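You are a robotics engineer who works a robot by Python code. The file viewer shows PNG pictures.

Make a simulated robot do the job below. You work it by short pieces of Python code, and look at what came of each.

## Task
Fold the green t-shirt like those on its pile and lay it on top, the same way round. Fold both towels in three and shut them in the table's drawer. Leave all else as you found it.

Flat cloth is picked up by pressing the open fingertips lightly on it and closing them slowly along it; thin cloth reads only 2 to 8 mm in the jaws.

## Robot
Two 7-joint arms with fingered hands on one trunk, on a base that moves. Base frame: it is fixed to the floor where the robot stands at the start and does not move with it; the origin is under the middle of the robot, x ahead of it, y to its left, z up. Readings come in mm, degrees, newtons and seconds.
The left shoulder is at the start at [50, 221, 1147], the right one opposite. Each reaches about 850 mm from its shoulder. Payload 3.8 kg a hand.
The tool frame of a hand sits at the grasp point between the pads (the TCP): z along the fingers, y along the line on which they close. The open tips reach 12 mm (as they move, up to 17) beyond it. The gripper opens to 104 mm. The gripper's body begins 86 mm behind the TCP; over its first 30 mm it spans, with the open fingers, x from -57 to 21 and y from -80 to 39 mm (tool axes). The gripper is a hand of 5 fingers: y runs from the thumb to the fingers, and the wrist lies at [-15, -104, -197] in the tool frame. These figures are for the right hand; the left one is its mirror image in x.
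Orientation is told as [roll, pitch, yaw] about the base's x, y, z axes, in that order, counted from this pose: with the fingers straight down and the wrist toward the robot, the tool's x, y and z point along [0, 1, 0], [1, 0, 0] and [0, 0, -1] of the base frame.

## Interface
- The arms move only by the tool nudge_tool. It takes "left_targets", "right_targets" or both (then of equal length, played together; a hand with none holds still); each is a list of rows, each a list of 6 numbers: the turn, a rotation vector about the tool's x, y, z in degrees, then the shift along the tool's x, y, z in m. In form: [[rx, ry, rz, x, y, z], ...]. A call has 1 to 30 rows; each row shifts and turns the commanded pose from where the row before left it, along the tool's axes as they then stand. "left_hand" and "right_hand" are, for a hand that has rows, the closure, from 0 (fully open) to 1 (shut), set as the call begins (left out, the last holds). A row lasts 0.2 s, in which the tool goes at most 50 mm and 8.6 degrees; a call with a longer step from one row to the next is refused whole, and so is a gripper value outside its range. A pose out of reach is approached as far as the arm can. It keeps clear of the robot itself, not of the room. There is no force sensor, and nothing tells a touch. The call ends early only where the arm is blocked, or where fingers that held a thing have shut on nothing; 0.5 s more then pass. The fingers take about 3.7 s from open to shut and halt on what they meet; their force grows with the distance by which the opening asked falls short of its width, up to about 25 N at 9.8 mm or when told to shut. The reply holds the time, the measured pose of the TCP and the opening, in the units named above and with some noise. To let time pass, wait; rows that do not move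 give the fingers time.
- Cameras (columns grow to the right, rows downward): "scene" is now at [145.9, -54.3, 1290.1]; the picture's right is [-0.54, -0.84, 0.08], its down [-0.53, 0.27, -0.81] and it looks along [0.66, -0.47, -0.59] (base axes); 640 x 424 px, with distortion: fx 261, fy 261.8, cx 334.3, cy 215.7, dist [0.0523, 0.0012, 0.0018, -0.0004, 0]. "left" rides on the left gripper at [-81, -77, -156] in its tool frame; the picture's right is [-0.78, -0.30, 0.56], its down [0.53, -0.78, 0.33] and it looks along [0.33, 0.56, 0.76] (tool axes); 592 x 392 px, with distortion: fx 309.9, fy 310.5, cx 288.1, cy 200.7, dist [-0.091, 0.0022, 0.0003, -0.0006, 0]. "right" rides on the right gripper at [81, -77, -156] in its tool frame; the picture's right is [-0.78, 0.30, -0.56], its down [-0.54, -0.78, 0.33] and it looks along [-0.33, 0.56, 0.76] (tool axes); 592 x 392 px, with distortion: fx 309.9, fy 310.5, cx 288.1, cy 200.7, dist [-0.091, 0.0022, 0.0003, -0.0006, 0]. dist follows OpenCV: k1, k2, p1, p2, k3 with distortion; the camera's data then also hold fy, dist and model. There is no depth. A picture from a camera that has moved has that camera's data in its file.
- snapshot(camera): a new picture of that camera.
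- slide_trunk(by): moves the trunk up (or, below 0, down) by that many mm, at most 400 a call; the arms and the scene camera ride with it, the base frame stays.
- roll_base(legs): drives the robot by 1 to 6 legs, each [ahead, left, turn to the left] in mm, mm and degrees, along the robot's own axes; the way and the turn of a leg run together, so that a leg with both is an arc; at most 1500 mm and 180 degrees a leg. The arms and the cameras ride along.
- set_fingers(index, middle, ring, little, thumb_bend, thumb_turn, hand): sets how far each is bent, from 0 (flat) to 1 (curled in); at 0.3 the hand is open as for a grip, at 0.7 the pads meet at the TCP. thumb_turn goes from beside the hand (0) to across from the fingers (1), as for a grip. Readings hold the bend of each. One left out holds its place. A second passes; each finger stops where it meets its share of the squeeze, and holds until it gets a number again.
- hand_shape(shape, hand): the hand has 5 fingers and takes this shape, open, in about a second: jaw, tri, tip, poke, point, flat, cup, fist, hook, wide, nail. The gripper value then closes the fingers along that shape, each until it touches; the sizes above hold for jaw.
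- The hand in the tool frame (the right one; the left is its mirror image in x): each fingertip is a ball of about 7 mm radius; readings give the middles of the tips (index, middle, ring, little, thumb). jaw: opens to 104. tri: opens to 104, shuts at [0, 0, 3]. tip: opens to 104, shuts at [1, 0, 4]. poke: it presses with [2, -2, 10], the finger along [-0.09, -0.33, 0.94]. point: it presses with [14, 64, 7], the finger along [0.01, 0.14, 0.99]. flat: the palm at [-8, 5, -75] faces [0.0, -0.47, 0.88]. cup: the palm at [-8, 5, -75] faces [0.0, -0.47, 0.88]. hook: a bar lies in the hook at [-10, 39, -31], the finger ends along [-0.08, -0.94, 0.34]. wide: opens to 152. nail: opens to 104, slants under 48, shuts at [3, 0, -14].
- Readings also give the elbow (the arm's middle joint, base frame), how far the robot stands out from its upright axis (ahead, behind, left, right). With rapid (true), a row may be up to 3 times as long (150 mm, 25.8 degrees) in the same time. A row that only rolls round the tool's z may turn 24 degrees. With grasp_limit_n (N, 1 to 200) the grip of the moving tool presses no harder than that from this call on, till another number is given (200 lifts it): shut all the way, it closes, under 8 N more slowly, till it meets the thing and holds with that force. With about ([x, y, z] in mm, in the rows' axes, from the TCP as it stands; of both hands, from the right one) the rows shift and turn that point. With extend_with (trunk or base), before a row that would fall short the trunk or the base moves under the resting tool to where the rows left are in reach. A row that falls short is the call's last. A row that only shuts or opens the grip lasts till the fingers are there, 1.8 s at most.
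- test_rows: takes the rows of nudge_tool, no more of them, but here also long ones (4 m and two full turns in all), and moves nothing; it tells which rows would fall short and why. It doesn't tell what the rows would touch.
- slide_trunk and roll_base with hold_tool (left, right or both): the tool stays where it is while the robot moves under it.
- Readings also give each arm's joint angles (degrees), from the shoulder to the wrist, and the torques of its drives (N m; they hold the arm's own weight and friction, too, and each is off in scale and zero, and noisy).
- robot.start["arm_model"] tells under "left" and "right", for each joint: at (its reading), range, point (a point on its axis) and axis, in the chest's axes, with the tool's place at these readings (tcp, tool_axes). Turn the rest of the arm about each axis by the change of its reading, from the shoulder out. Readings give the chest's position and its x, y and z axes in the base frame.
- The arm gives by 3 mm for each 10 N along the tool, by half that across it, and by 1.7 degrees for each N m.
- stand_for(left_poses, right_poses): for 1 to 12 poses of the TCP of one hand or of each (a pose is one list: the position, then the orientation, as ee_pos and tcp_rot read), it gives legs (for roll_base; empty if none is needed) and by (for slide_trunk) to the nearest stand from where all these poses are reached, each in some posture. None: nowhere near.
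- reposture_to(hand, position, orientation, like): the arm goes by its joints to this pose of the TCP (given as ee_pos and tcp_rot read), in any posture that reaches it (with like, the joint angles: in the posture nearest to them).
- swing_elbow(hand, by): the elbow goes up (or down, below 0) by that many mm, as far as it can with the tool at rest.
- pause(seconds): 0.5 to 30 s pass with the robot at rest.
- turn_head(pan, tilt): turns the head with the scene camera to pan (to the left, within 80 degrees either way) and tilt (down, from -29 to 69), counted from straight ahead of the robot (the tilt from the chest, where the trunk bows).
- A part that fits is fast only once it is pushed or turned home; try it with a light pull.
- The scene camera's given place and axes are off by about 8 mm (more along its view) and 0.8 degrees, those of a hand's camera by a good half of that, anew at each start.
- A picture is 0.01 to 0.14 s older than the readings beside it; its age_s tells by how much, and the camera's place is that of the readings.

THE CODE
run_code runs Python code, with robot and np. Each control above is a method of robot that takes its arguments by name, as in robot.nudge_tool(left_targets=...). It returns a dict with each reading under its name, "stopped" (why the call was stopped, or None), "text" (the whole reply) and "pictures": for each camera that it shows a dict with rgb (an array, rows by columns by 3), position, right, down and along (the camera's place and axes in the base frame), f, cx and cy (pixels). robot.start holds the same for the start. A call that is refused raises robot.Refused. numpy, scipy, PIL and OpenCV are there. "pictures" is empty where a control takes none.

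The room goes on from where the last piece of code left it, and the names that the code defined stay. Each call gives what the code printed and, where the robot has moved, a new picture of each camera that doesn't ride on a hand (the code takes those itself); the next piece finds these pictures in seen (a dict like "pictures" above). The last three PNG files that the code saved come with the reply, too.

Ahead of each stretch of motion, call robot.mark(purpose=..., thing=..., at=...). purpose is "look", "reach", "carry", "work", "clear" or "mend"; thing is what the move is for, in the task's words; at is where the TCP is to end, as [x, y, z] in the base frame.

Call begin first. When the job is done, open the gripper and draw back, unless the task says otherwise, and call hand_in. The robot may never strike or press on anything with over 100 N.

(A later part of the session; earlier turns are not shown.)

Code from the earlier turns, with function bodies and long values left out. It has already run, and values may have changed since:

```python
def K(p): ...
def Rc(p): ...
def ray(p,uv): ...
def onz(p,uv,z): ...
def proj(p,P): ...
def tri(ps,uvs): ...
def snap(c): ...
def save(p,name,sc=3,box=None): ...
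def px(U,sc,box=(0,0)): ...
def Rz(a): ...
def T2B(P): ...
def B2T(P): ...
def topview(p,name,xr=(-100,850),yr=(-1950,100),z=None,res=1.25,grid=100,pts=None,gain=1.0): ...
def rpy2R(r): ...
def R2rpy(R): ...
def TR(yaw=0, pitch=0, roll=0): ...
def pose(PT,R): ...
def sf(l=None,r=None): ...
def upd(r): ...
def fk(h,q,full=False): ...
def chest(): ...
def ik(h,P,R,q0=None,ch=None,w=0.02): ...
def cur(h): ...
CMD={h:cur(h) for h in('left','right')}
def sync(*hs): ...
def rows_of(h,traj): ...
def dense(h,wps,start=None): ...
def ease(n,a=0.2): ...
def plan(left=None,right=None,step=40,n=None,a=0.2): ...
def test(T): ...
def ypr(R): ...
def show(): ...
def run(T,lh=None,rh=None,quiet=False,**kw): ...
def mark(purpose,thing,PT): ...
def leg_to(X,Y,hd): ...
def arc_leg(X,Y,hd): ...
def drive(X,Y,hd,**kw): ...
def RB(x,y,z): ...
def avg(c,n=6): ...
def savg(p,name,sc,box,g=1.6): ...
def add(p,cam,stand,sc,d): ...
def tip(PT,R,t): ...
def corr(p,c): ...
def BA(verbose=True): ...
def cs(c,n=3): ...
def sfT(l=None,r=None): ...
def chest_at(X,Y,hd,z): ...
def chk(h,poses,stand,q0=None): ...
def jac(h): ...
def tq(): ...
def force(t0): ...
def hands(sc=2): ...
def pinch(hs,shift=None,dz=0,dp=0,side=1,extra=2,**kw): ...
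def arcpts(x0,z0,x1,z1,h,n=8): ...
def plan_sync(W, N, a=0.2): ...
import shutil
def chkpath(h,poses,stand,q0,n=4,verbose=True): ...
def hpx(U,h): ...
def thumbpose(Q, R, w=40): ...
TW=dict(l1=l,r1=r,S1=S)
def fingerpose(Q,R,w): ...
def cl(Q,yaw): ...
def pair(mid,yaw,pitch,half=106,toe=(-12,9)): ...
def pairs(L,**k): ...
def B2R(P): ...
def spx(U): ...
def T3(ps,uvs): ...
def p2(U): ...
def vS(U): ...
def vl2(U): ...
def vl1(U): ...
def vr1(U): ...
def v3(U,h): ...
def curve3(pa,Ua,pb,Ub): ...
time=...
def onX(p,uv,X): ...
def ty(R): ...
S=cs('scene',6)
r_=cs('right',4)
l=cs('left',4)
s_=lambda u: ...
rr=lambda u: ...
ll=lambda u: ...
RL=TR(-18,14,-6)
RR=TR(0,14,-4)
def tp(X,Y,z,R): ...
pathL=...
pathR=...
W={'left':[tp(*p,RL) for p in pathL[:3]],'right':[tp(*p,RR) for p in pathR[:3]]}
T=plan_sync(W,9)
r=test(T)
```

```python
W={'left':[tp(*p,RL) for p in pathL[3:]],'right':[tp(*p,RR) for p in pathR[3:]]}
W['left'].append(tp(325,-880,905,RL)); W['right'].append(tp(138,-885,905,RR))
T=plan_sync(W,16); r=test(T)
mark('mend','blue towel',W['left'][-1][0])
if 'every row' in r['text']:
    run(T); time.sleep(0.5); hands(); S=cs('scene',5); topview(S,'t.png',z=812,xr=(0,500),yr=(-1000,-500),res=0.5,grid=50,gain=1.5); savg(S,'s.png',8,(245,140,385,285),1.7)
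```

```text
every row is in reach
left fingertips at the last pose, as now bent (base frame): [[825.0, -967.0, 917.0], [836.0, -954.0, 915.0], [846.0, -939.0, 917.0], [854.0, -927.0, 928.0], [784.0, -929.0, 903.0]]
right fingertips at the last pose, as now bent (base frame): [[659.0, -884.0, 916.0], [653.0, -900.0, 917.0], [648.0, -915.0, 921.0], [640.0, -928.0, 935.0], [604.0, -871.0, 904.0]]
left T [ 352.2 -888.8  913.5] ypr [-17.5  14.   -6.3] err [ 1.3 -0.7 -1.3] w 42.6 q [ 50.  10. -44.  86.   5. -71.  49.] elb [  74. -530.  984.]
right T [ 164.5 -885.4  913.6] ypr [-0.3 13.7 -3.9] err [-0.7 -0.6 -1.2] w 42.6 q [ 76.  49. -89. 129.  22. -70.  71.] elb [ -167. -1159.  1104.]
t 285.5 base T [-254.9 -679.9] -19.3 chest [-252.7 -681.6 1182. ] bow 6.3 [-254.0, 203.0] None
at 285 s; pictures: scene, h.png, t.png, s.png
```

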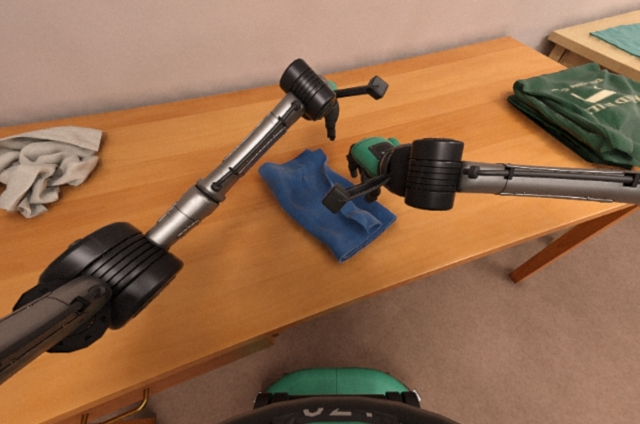

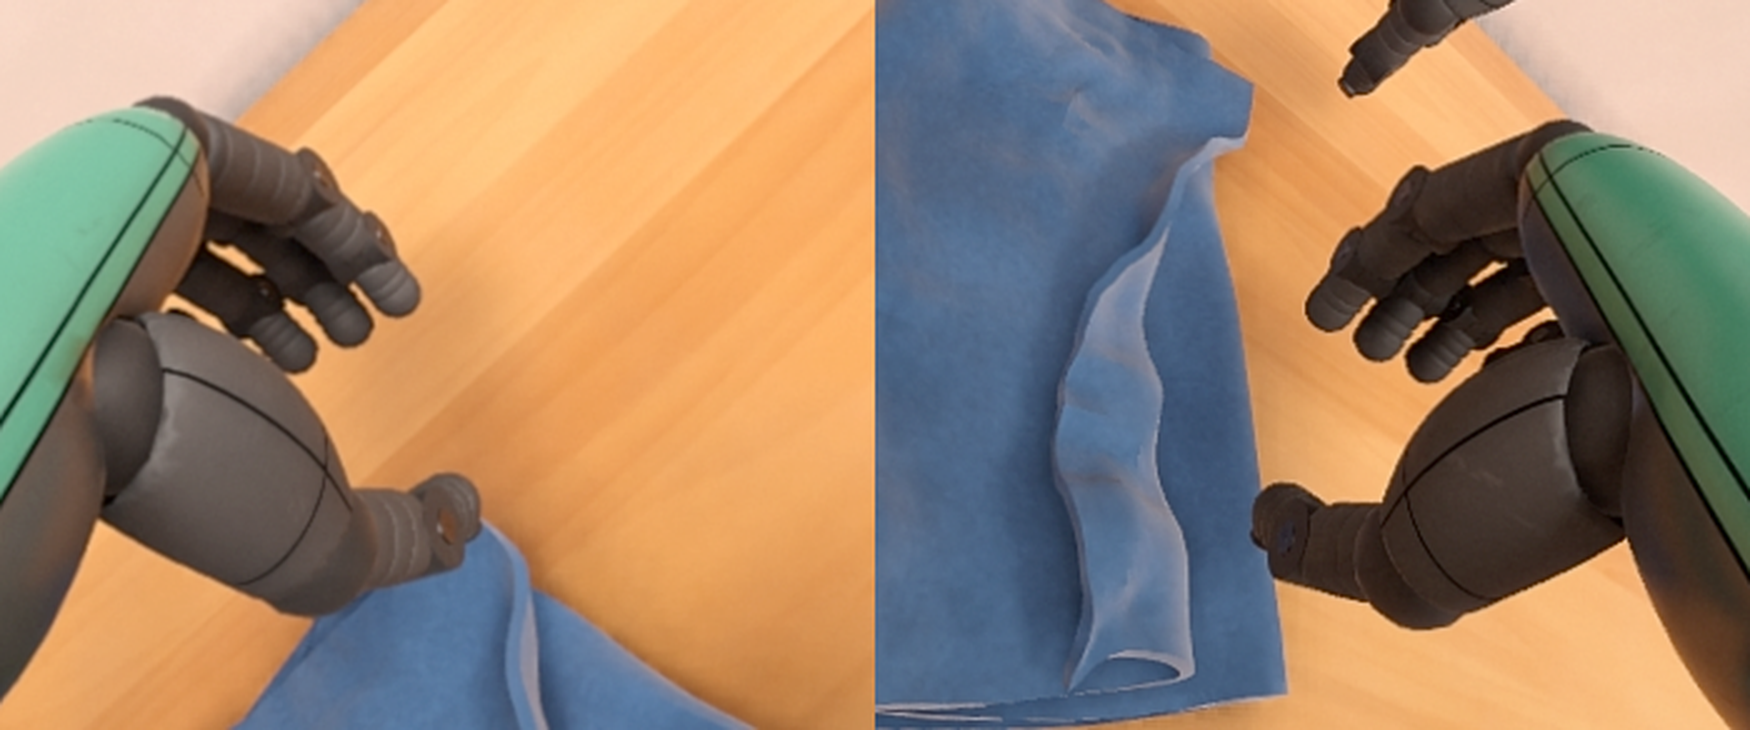

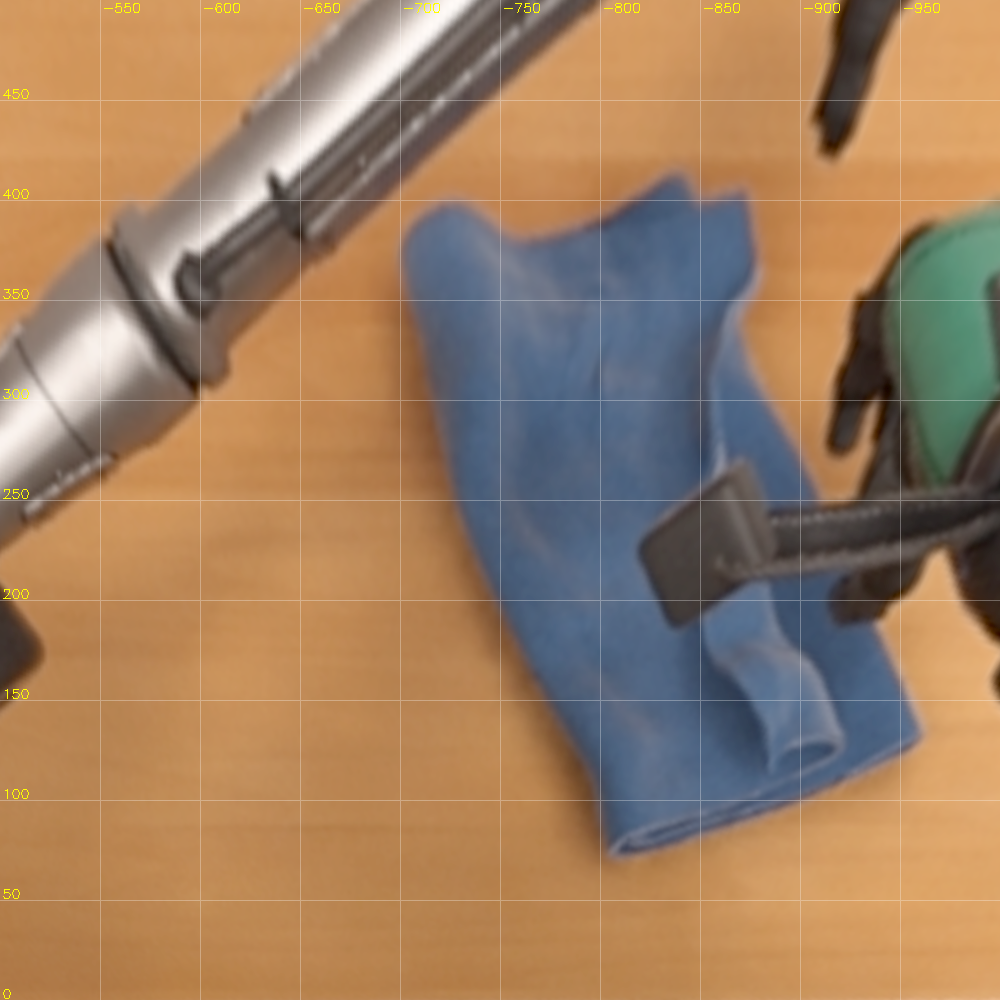

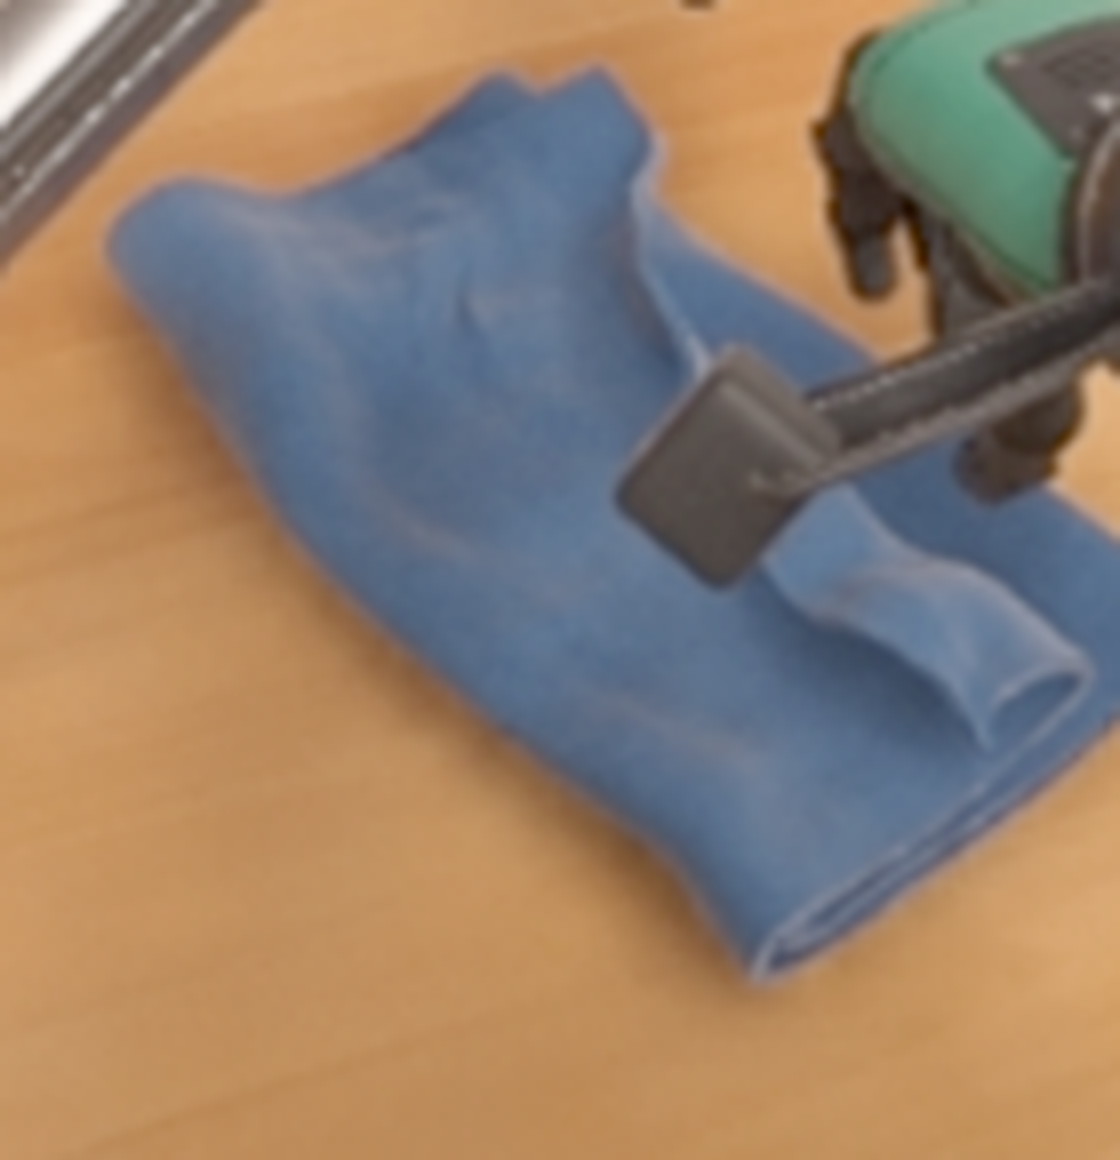

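```python
S=cs('scene',6); r_=cs('right',4); l=cs('left',4); TW['S15']=S; TW['r15']=r_; TW['l15']=l
savg(S,'s.png',10,(290,140,410,275),1.7); savg(r_,'r.png',4,(60,90,330,392),1.6); savg(l,'l.png',5,(190,270,470,392),1.5)
```

```text
at 285 s; pictures: s.png, r.png, l.png
```

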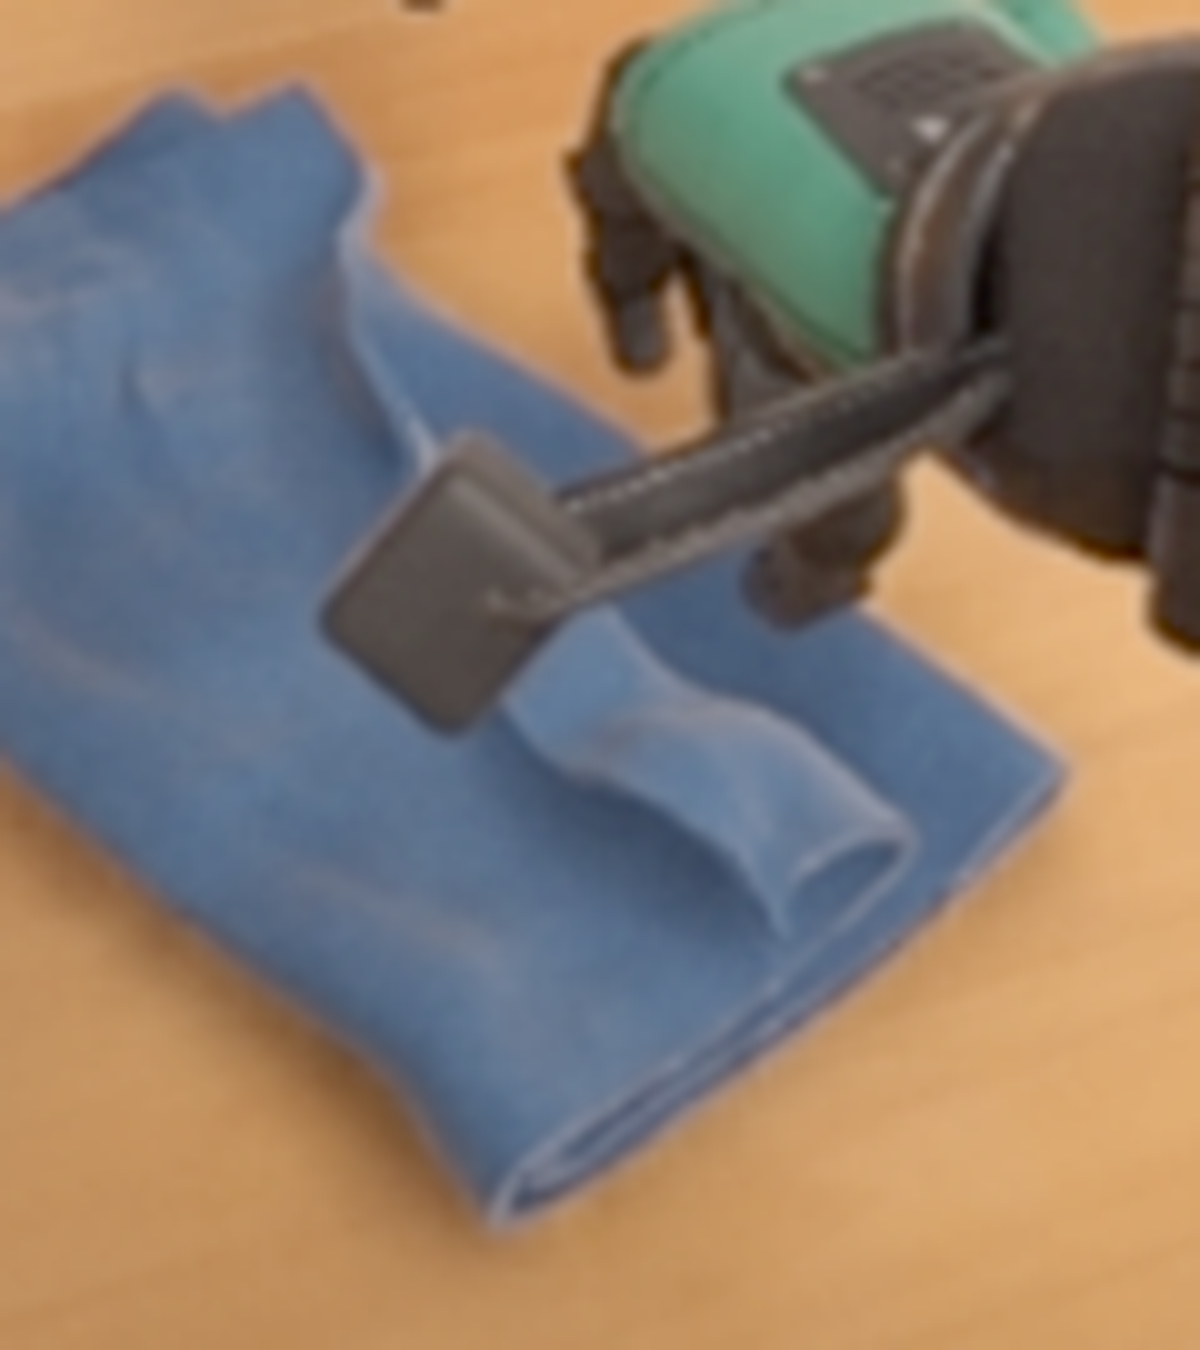

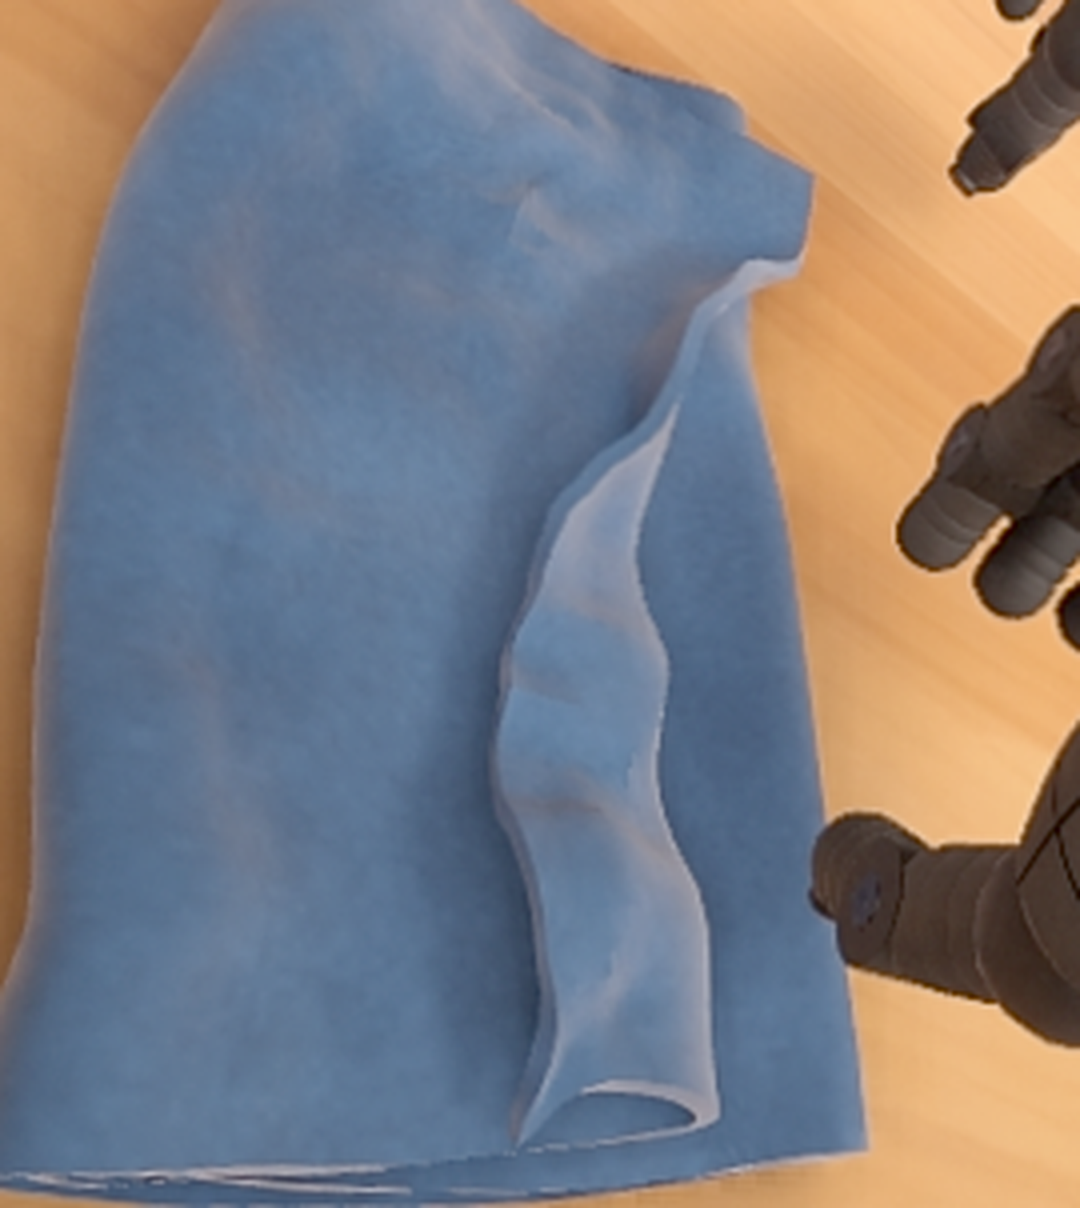

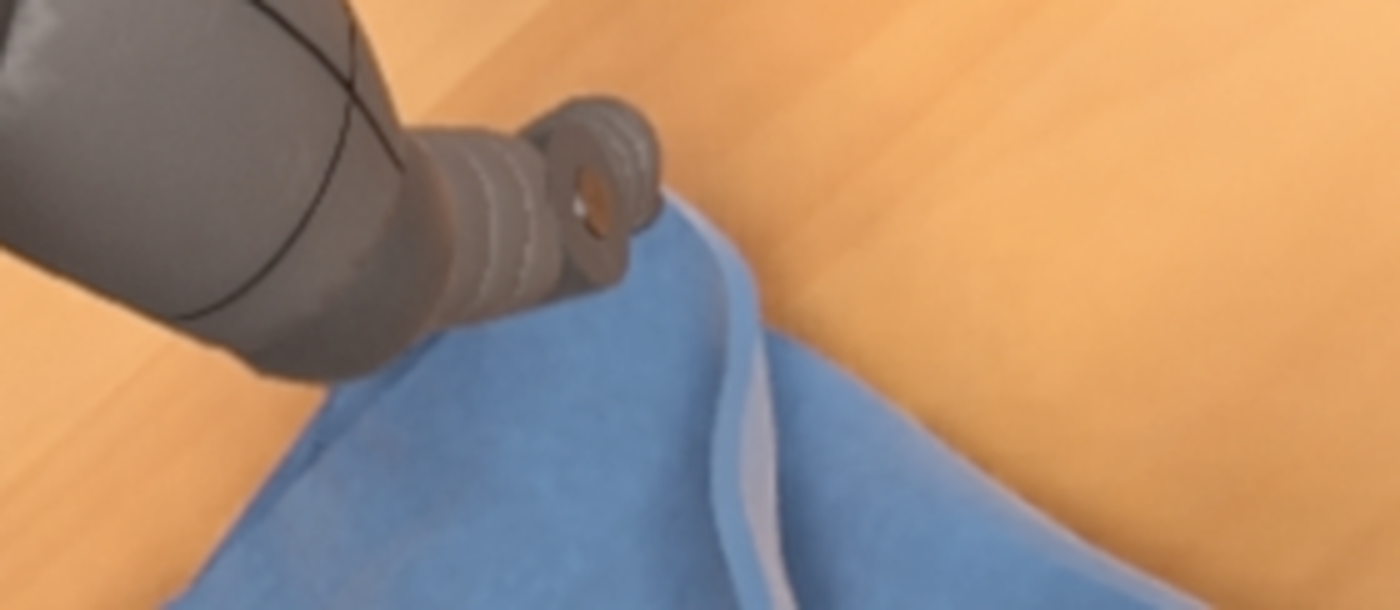

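```python
s_=lambda u:px(u,10,(290,140)); rr=lambda u:px(u,4,(60,90)); ll=lambda u:px(u,5,(190,270))
for n,a,b in (('near tip',(785,938),(517,1148)),('near fold',(915,835),(718,1115)),('F1 corner',(1068,770),(866,1148)),('far tip',(300,85),(812,175)),('F1 far',(180,92),(735,97)),('ridge',(570,770),(500,810))):
    P,e=T3([S,r_],[s_(a),rr(b)]); print(n,P.round(),e)
C=curve3(S,[s_(u) for u in [(372,180),(345,240),(352,330),(410,430),(505,705),(560,765),(650,805),(730,860),(770,910)]],r_,[rr(u) for u in [(800,260),(750,265),(700,315),(660,410),(560,500),(510,650),(497,780),(530,880),(545,1020),(517,1148)]])
```

```text
near tip [ 105. -881.  828.] [0.8, 0.8]
near fold [ 124. -920.  820.] [1.8, 1.8]
F1 corner [ 131. -960.  816.] [1.6, 1.6]
far tip [ 373. -865.  838.] [0.9, 0.9]
F1 far [ 384. -835.  836.] [0.2, 0.2]
ridge [ 151. -851.  841.] [1.3, 1.3]
[ -55. -749. 1207.] 90 0.0
[ -28. -756. 1177.] 100 0.0
[  -4. -763. 1145.] 108 0.0
[ 115. -806.  996.] 10 0.0
[  -3. -775. 1093.] 22 0.0
[ -69. -753. 1182.] 55 0.0
[ -94. -745. 1216.] 60 0.1
[ 150. -891.  786.] 163 0.0
[ 101. -872.  849.] 199 0.0
at 285 s; pictures: none, as the robot has not moved
```

```python
RR=TR(108,0); PR,_=fingerpose((146,-832,829),RR,60); print(PR)
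W={'left':[((350,-790,945),TR(-20,12,-3)),((335,-670,965),TR(-22,10)),((325,-620,965),TR(-25,8))],
   'right':[((160,-878,912),TR(35,9)),(PR+[0,0,62],TR(80,3)),(PR+[0,0,42],RR)]}
T=plan_sync(W,18); r=test(T)
mark('mend','blue towel',PR)
if 'every row' in r['text']:
    run(T,rh=0.42); hands(); r2=cs('right',4); savg(r2,'r.png',4,(130,160,430,392),1.6); S2=cs('scene',4); savg(S2,'s.png',10,(290,140,410,275),1.7)
```

```text
[ 157.6 -867.7  833. ]
every row is in reach
left fingertips at the last pose, as now bent (base frame): [[885.0, -707.0, 963.0], [896.0, -694.0, 963.0], [908.0, -682.0, 966.0], [918.0, -672.0, 979.0], [848.0, -663.0, 956.0]]
right fingertips at the last pose, as now bent (base frame): [[623.0, -833.0, 870.0], [640.0, -834.0, 870.0], [656.0, -833.0, 873.0], [672.0, -832.0, 886.0], [628.0, -890.0, 871.0]]
left T [ 325.9 -620.3  962.3] ypr [-24.5   8.3  -0.2] err [ 0.9 -0.3 -2.7] w 42.6 q [ 31.  54. -20. 120.  40. -75.  32.] elb [  31. -304. 1026.]
right T [ 156.8 -867.5  873.8] ypr [107.7  -0.1   0. ] err [-0.7  0.1 -1.2] w 58.5 q [ 84.  31. -90.  82. 117. -75. -83.] elb [  -88. -1109.  1121.]
t 289.5 base T [-254.9 -679.9] -19.3 chest [-252.8 -681.4 1182.1] bow 6.3 [-254.0, 203.0] None
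at 289 s; pictures: scene, h.png, r.png, s.png
```

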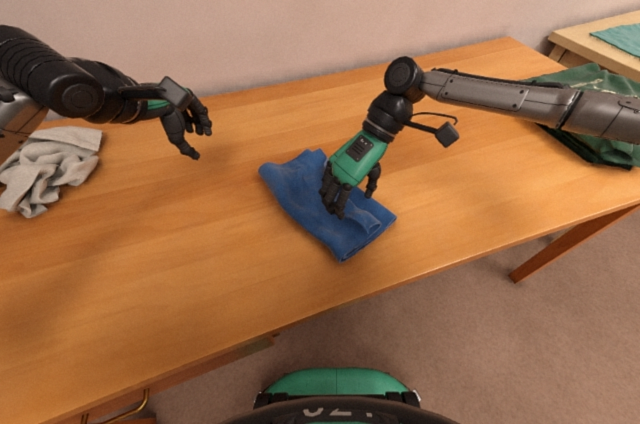

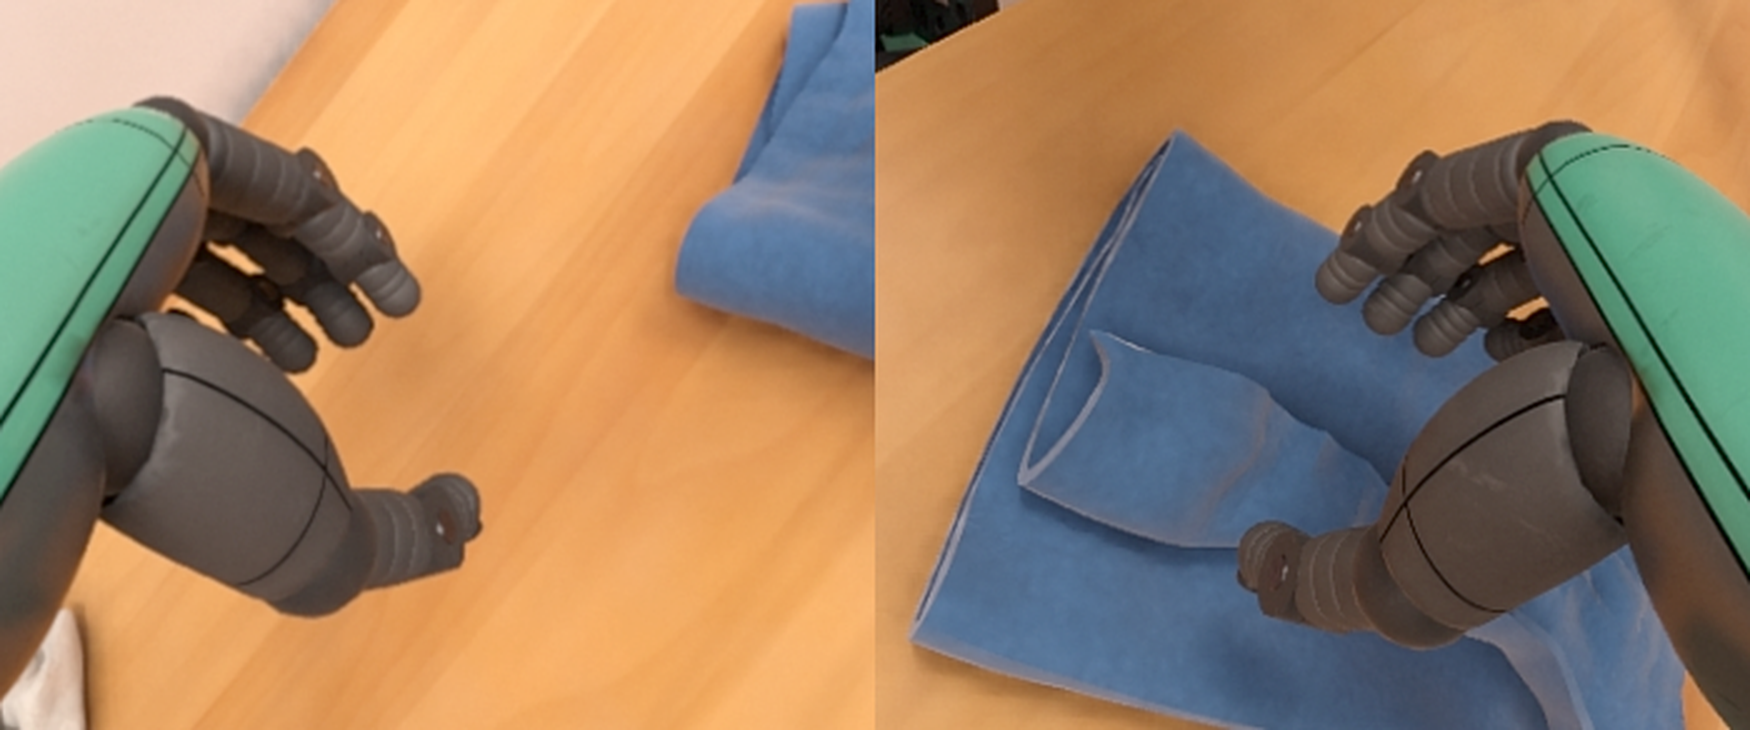

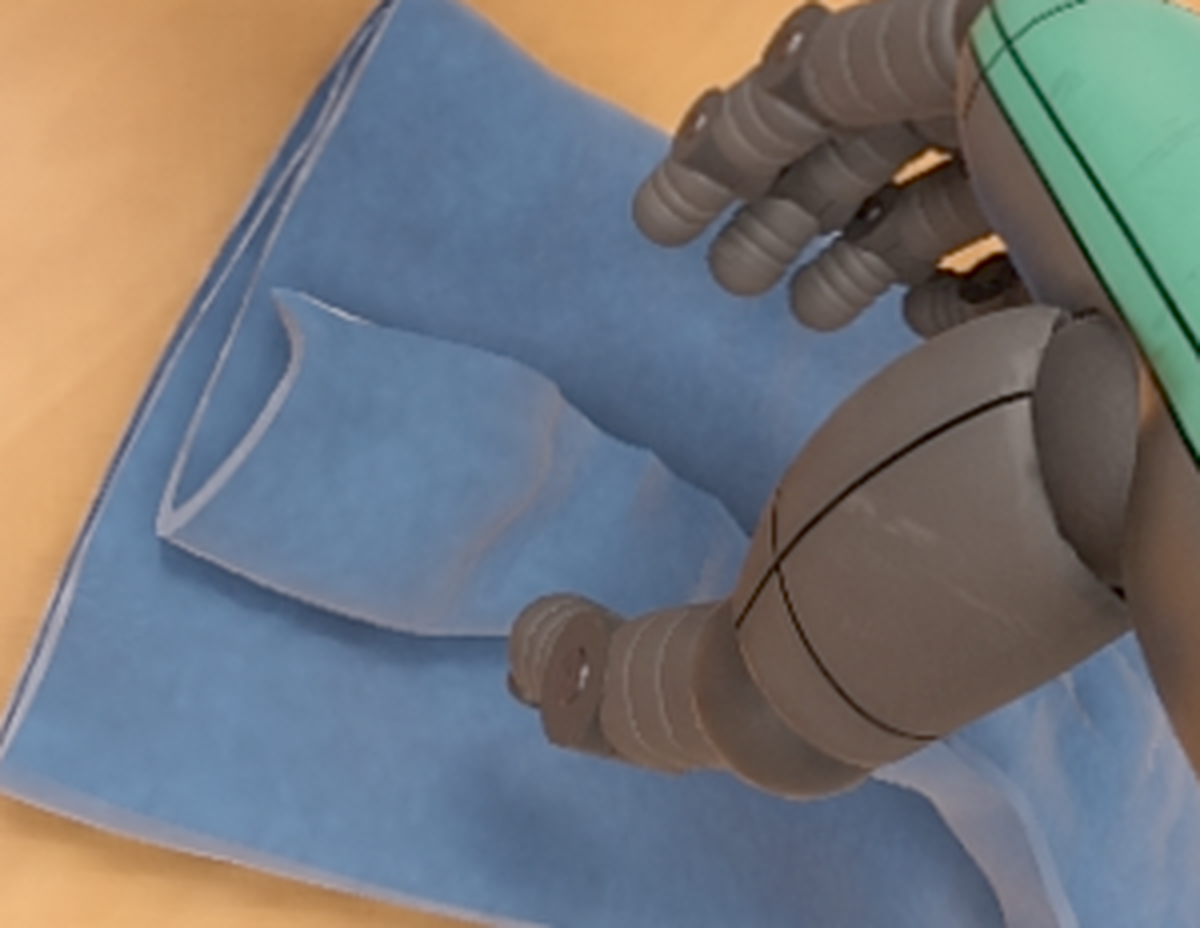

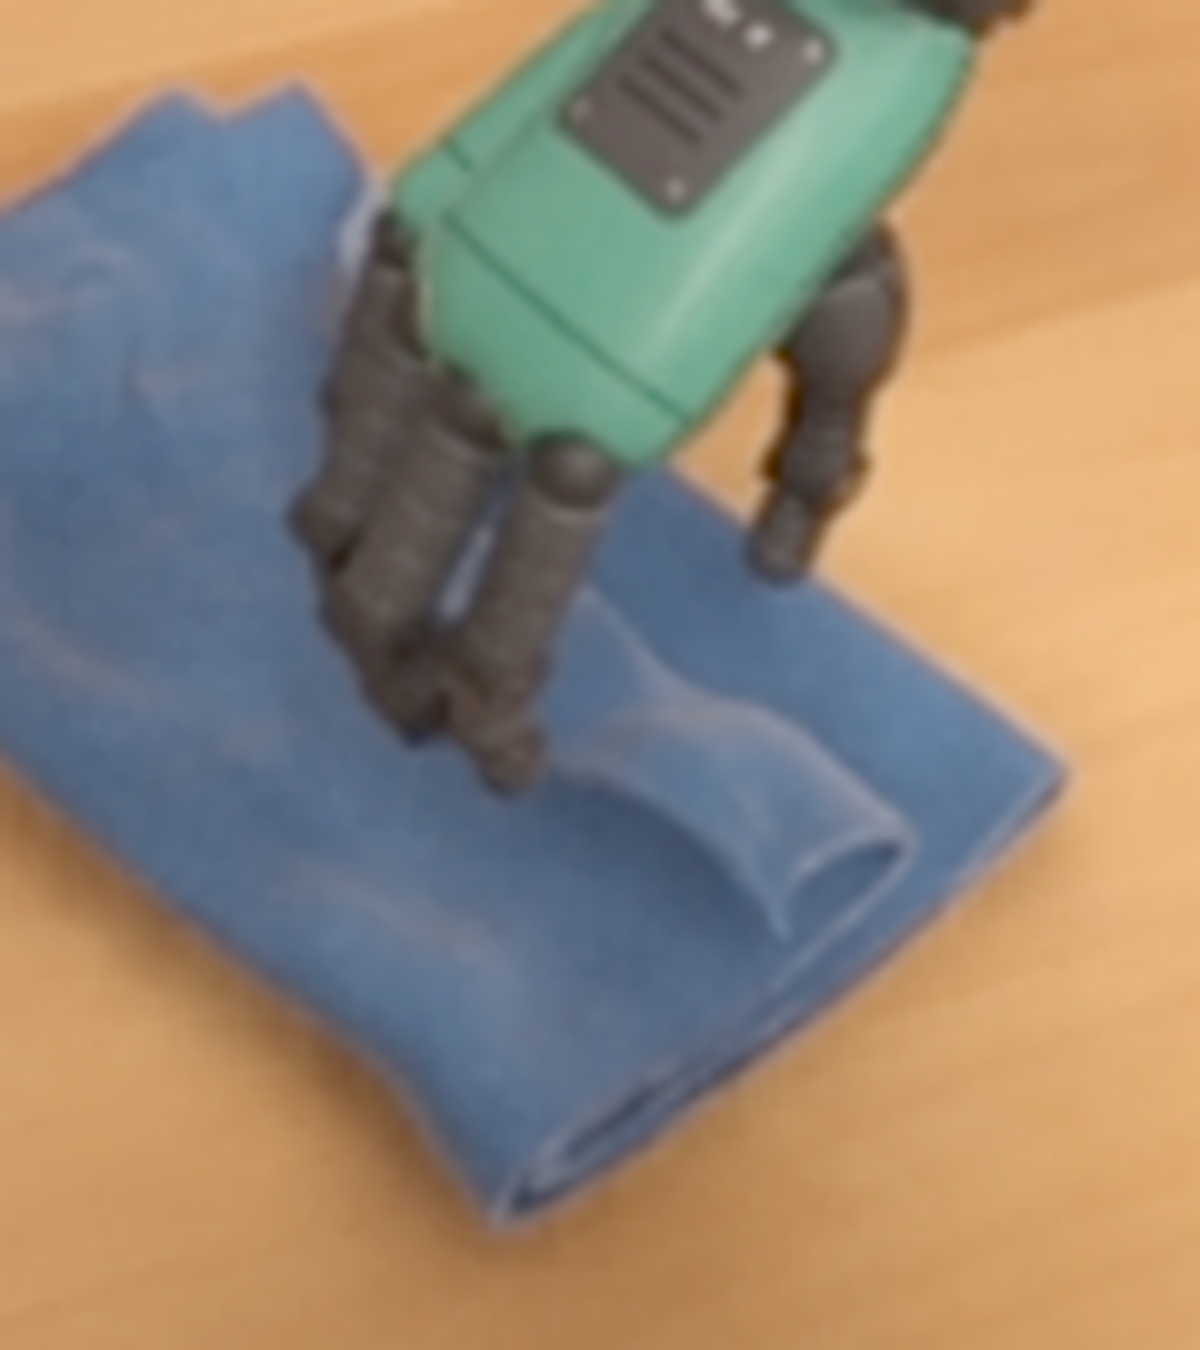

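```python
r3=lambda u:px(u,4,(130,160)); TW['r16']=r2
for n,a,b in (('near tip',(275,290),(517,1148)),('near fold',(160,535),(718,1115)),('ridge',(555,385),(500,810)),('F1',(0,790),(866,1148))):
    P,e=T3([r2,r_],[r3(a),rr(b)]); print(n,P.round(),e)
C=curve3(r2,[r3(u) for u in [(370,323),(480,350),(600,425),(650,452),(720,500),(750,535)]],r_,[rr(u) for u in [(660,410),(560,500),(510,650),(497,780),(530,880),(545,1020),(517,1148)]])
C=curve3(r2,[r3(u) for u in [(260,585),(420,632),(500,636)]],r_,[rr(u) for u in [(638,550),(667,660),(657,790),(705,920),(718,1115)]])
C=curve3(r2,[r3(u) for u in [(200,410),(260,240),(330,120)]],r_,[rr(u) for u in [(700,1130),(520,1155),(300,1168),(0,1178)]])
```

```text
near tip [ 105. -879.  833.] [0.6, 0.6]
near fold [ 122. -918.  827.] [0.8, 0.8]
ridge [ 153. -854.  837.] [0.2, 0.2]
F1 [ 131. -958.  821.] [0.7, 0.7]
[ 120. -874.  840.] 170 0.0
[ 136. -864.  844.] 140 0.1
[ 165. -851.  833.] 97 0.2
[ 176. -847.  834.] 82 0.2
[ 193. -843.  835.] 61 0.1
[ 204. -843.  833.] 51 0.1
[ 139. -912.  826.] 167 0.1
[ 165. -899.  824.] 114 0.0
[ 178. -889.  823.] 87 0.1
[ 112. -898.  821.] 30 0.0
[  98. -860.  799.] 109 0.0
[  89. -841.  819.] 134 0.0
at 289 s; pictures: none, as the robot has not moved
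```

```python
RR=TR(116,0); PR,_=fingerpose((130,-848,828),RR,58.5); print(PR)
T=plan_sync({'right':[(PR+[0,0,20],RR),(PR,RR)]},5); r=test(T)
if 'every row' in r['text']:
    run(T,quiet=True); hands(); shutil.copy('h.png','h0.png')
    pinch(['right'],side=-1,grasp_limit_n=8); hands(); S2=cs('scene',4); savg(S2,'s.png',8,(250,130,410,275),1.7)
```

```text
[ 146.1 -881.   832. ]
every row is in reach
right fingertips at the last pose, as now bent (base frame): [[603.0, -834.0, 827.0], [620.0, -832.0, 827.0], [636.0, -830.0, 830.0], [650.0, -826.0, 843.0], [618.0, -908.0, 828.0]]
left T [ 325.9 -620.4  962.2] ypr [-24.5   8.3  -0.2] err [ 0.9 -0.4 -2.8] w 42.6 q [ 31.  54. -20. 120.  40. -75.  32.] elb [  31. -304. 1025.]
right T [ 156.4 -905.1  830.7] ypr [115.8  -0.    0.1] err [-1.4 -0.  -1.3] w 0.0 q [ 80.  30. -90.  73. 116. -81. -98.] elb [  -86. -1101.  1101.]
t 293.8 base T [-254.9 -679.9] -19.3 chest [-252.7 -681.4 1182.1] bow 6.3 [-254.0, 203.0] None
at 294 s; pictures: scene, h0.png, h.png, s.png
```

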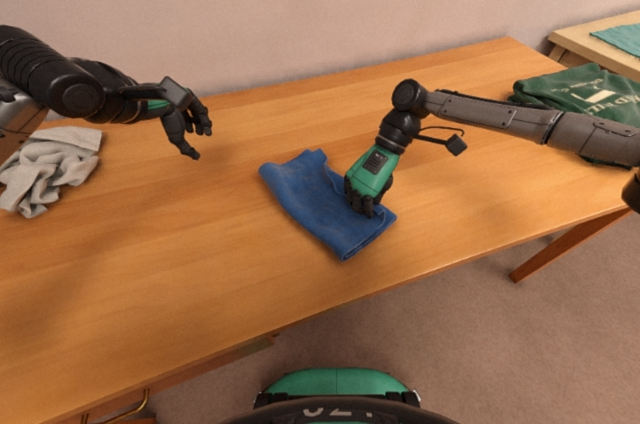

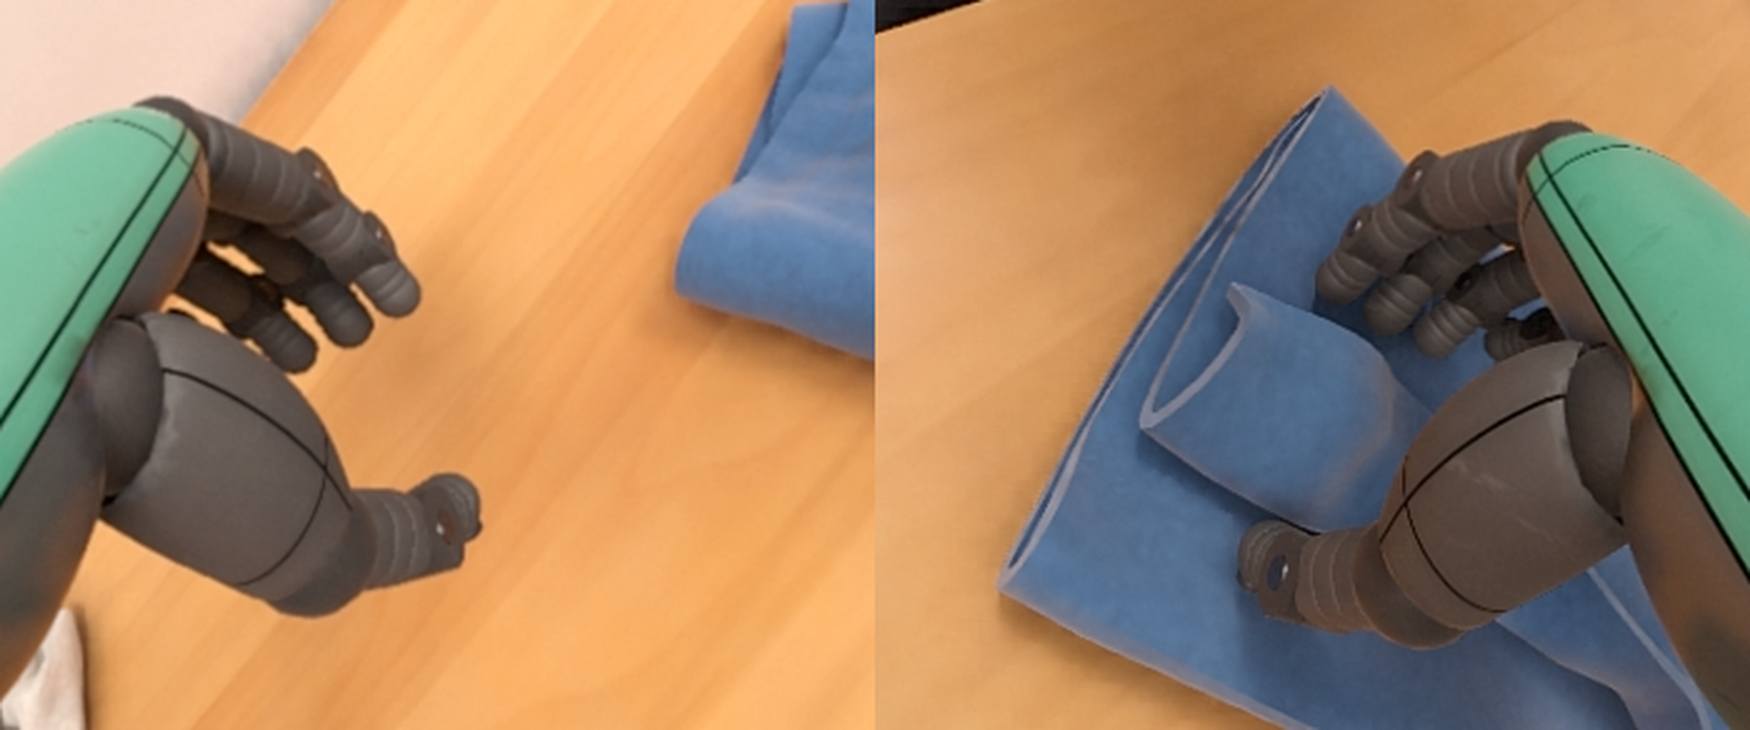

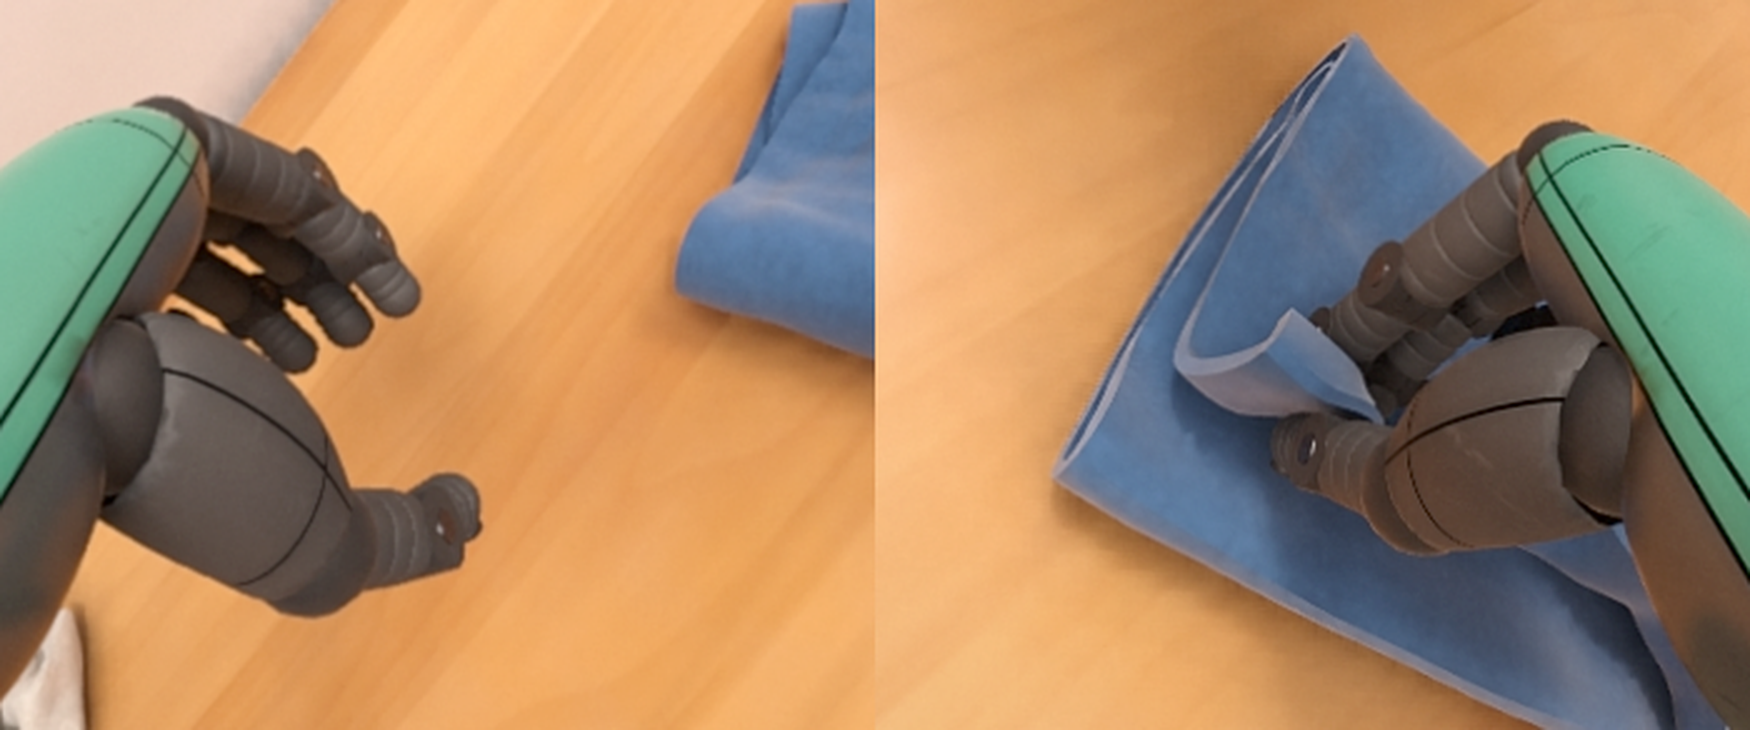

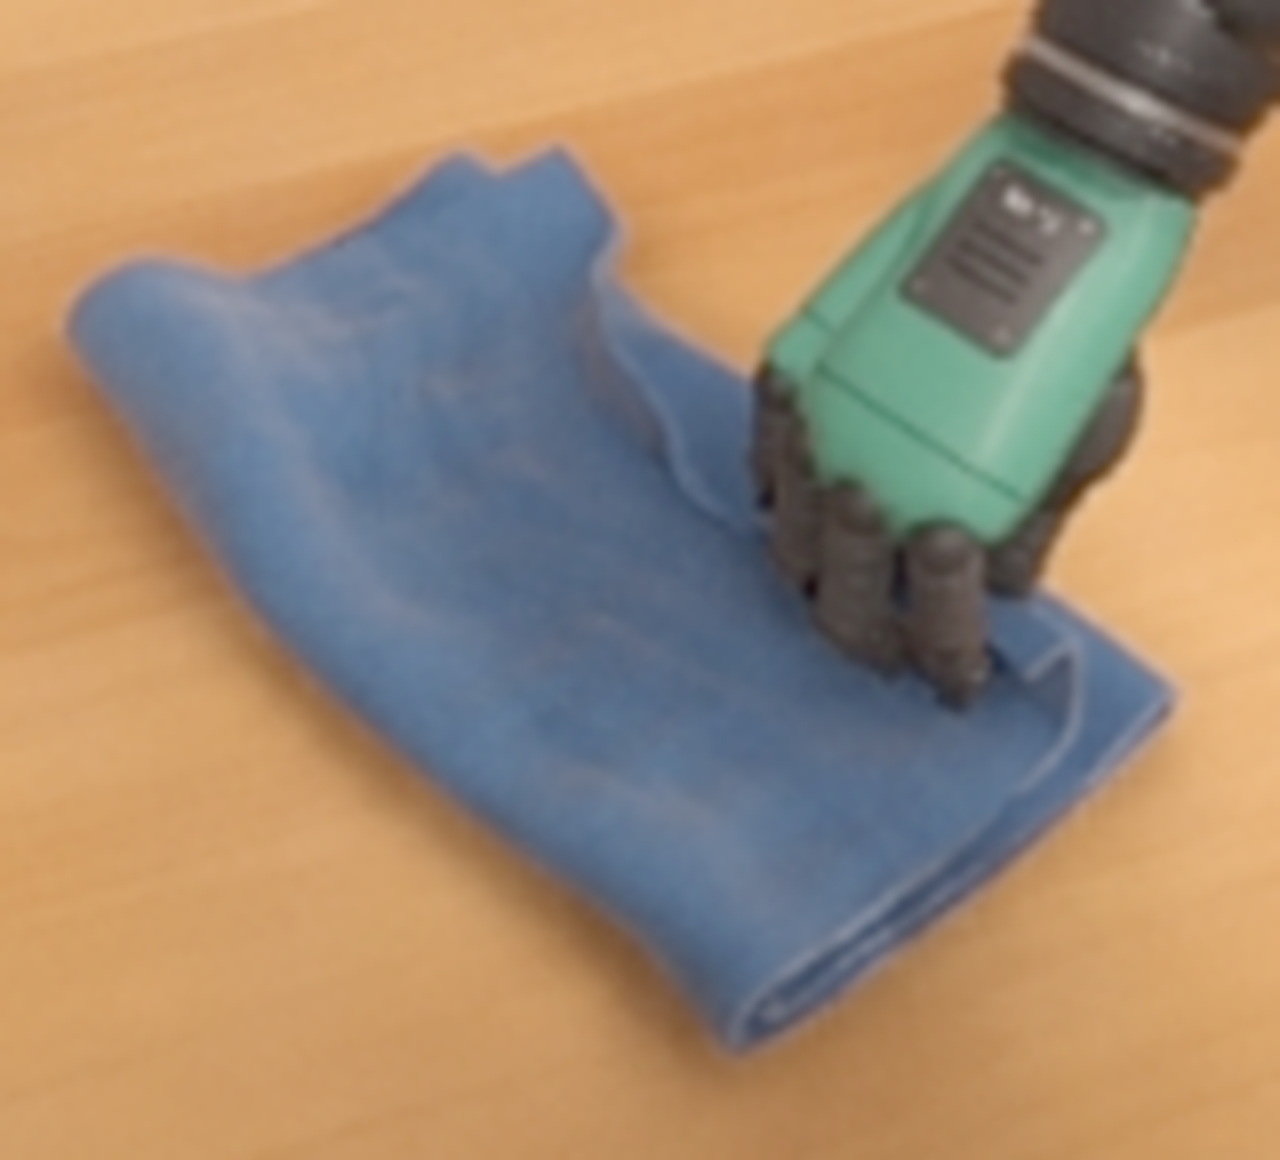

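```python
P,R=CMD['right']; y=ty(R)
T=plan_sync({'right':[(P-y*14+[0,0,3],TR(114,34))]},6); r=test(T)
mark('mend','blue towel',P-y*60+[0,0,10])
if 'every row' in r['text']:
    run(T,quiet=True); hands(); shutil.copy('h.png','h0.png')
    T=plan_sync({'right':[(P-y*24+[0,0,4],TR(114,24)),(P-y*45+[0,0,3],TR(114,10)),(P-y*68+[0,0,4],TR(114,4)),(P-y*80+[0,0,20],TR(112,4)),(P-y*80+[0,0,60],TR(105,4))]},16,a=0.15)
    run(T,rh=0.68,grasp_limit_n=200); time.sleep(0.5); hands(); S2=cs('scene',4); savg(S2,'s.png',8,(250,130,410,275),1.7)
```

```text
every row is in reach
right fingertips at the last pose, as now bent (base frame): [[611.0, -904.0, 832.0], [629.0, -906.0, 830.0], [645.0, -908.0, 834.0], [661.0, -912.0, 846.0], [618.0, -917.0, 825.0]]
left T [ 325.9 -620.4  962.2] ypr [-24.5   8.3  -0.2] err [ 0.9 -0.4 -2.8] w 42.6 q [ 31.  54. -20. 120.  40. -74.  32.] elb [  30. -304. 1026.]
right T [ 191.4 -976.7  890.4] ypr [105.   4.   0.] err [-1.5  0.3 -1.6] w 33.1 q [  86.   32.  -89.   61.  125.  -87. -100.] elb [  -88. -1111.  1131.]
t 299.5 base T [-254.9 -679.9] -19.3 chest [-253.  -681.6 1182.3] bow 6.2 [-254.0, 203.0] None
at 300 s; pictures: scene, h0.png, h.png, s.png
```

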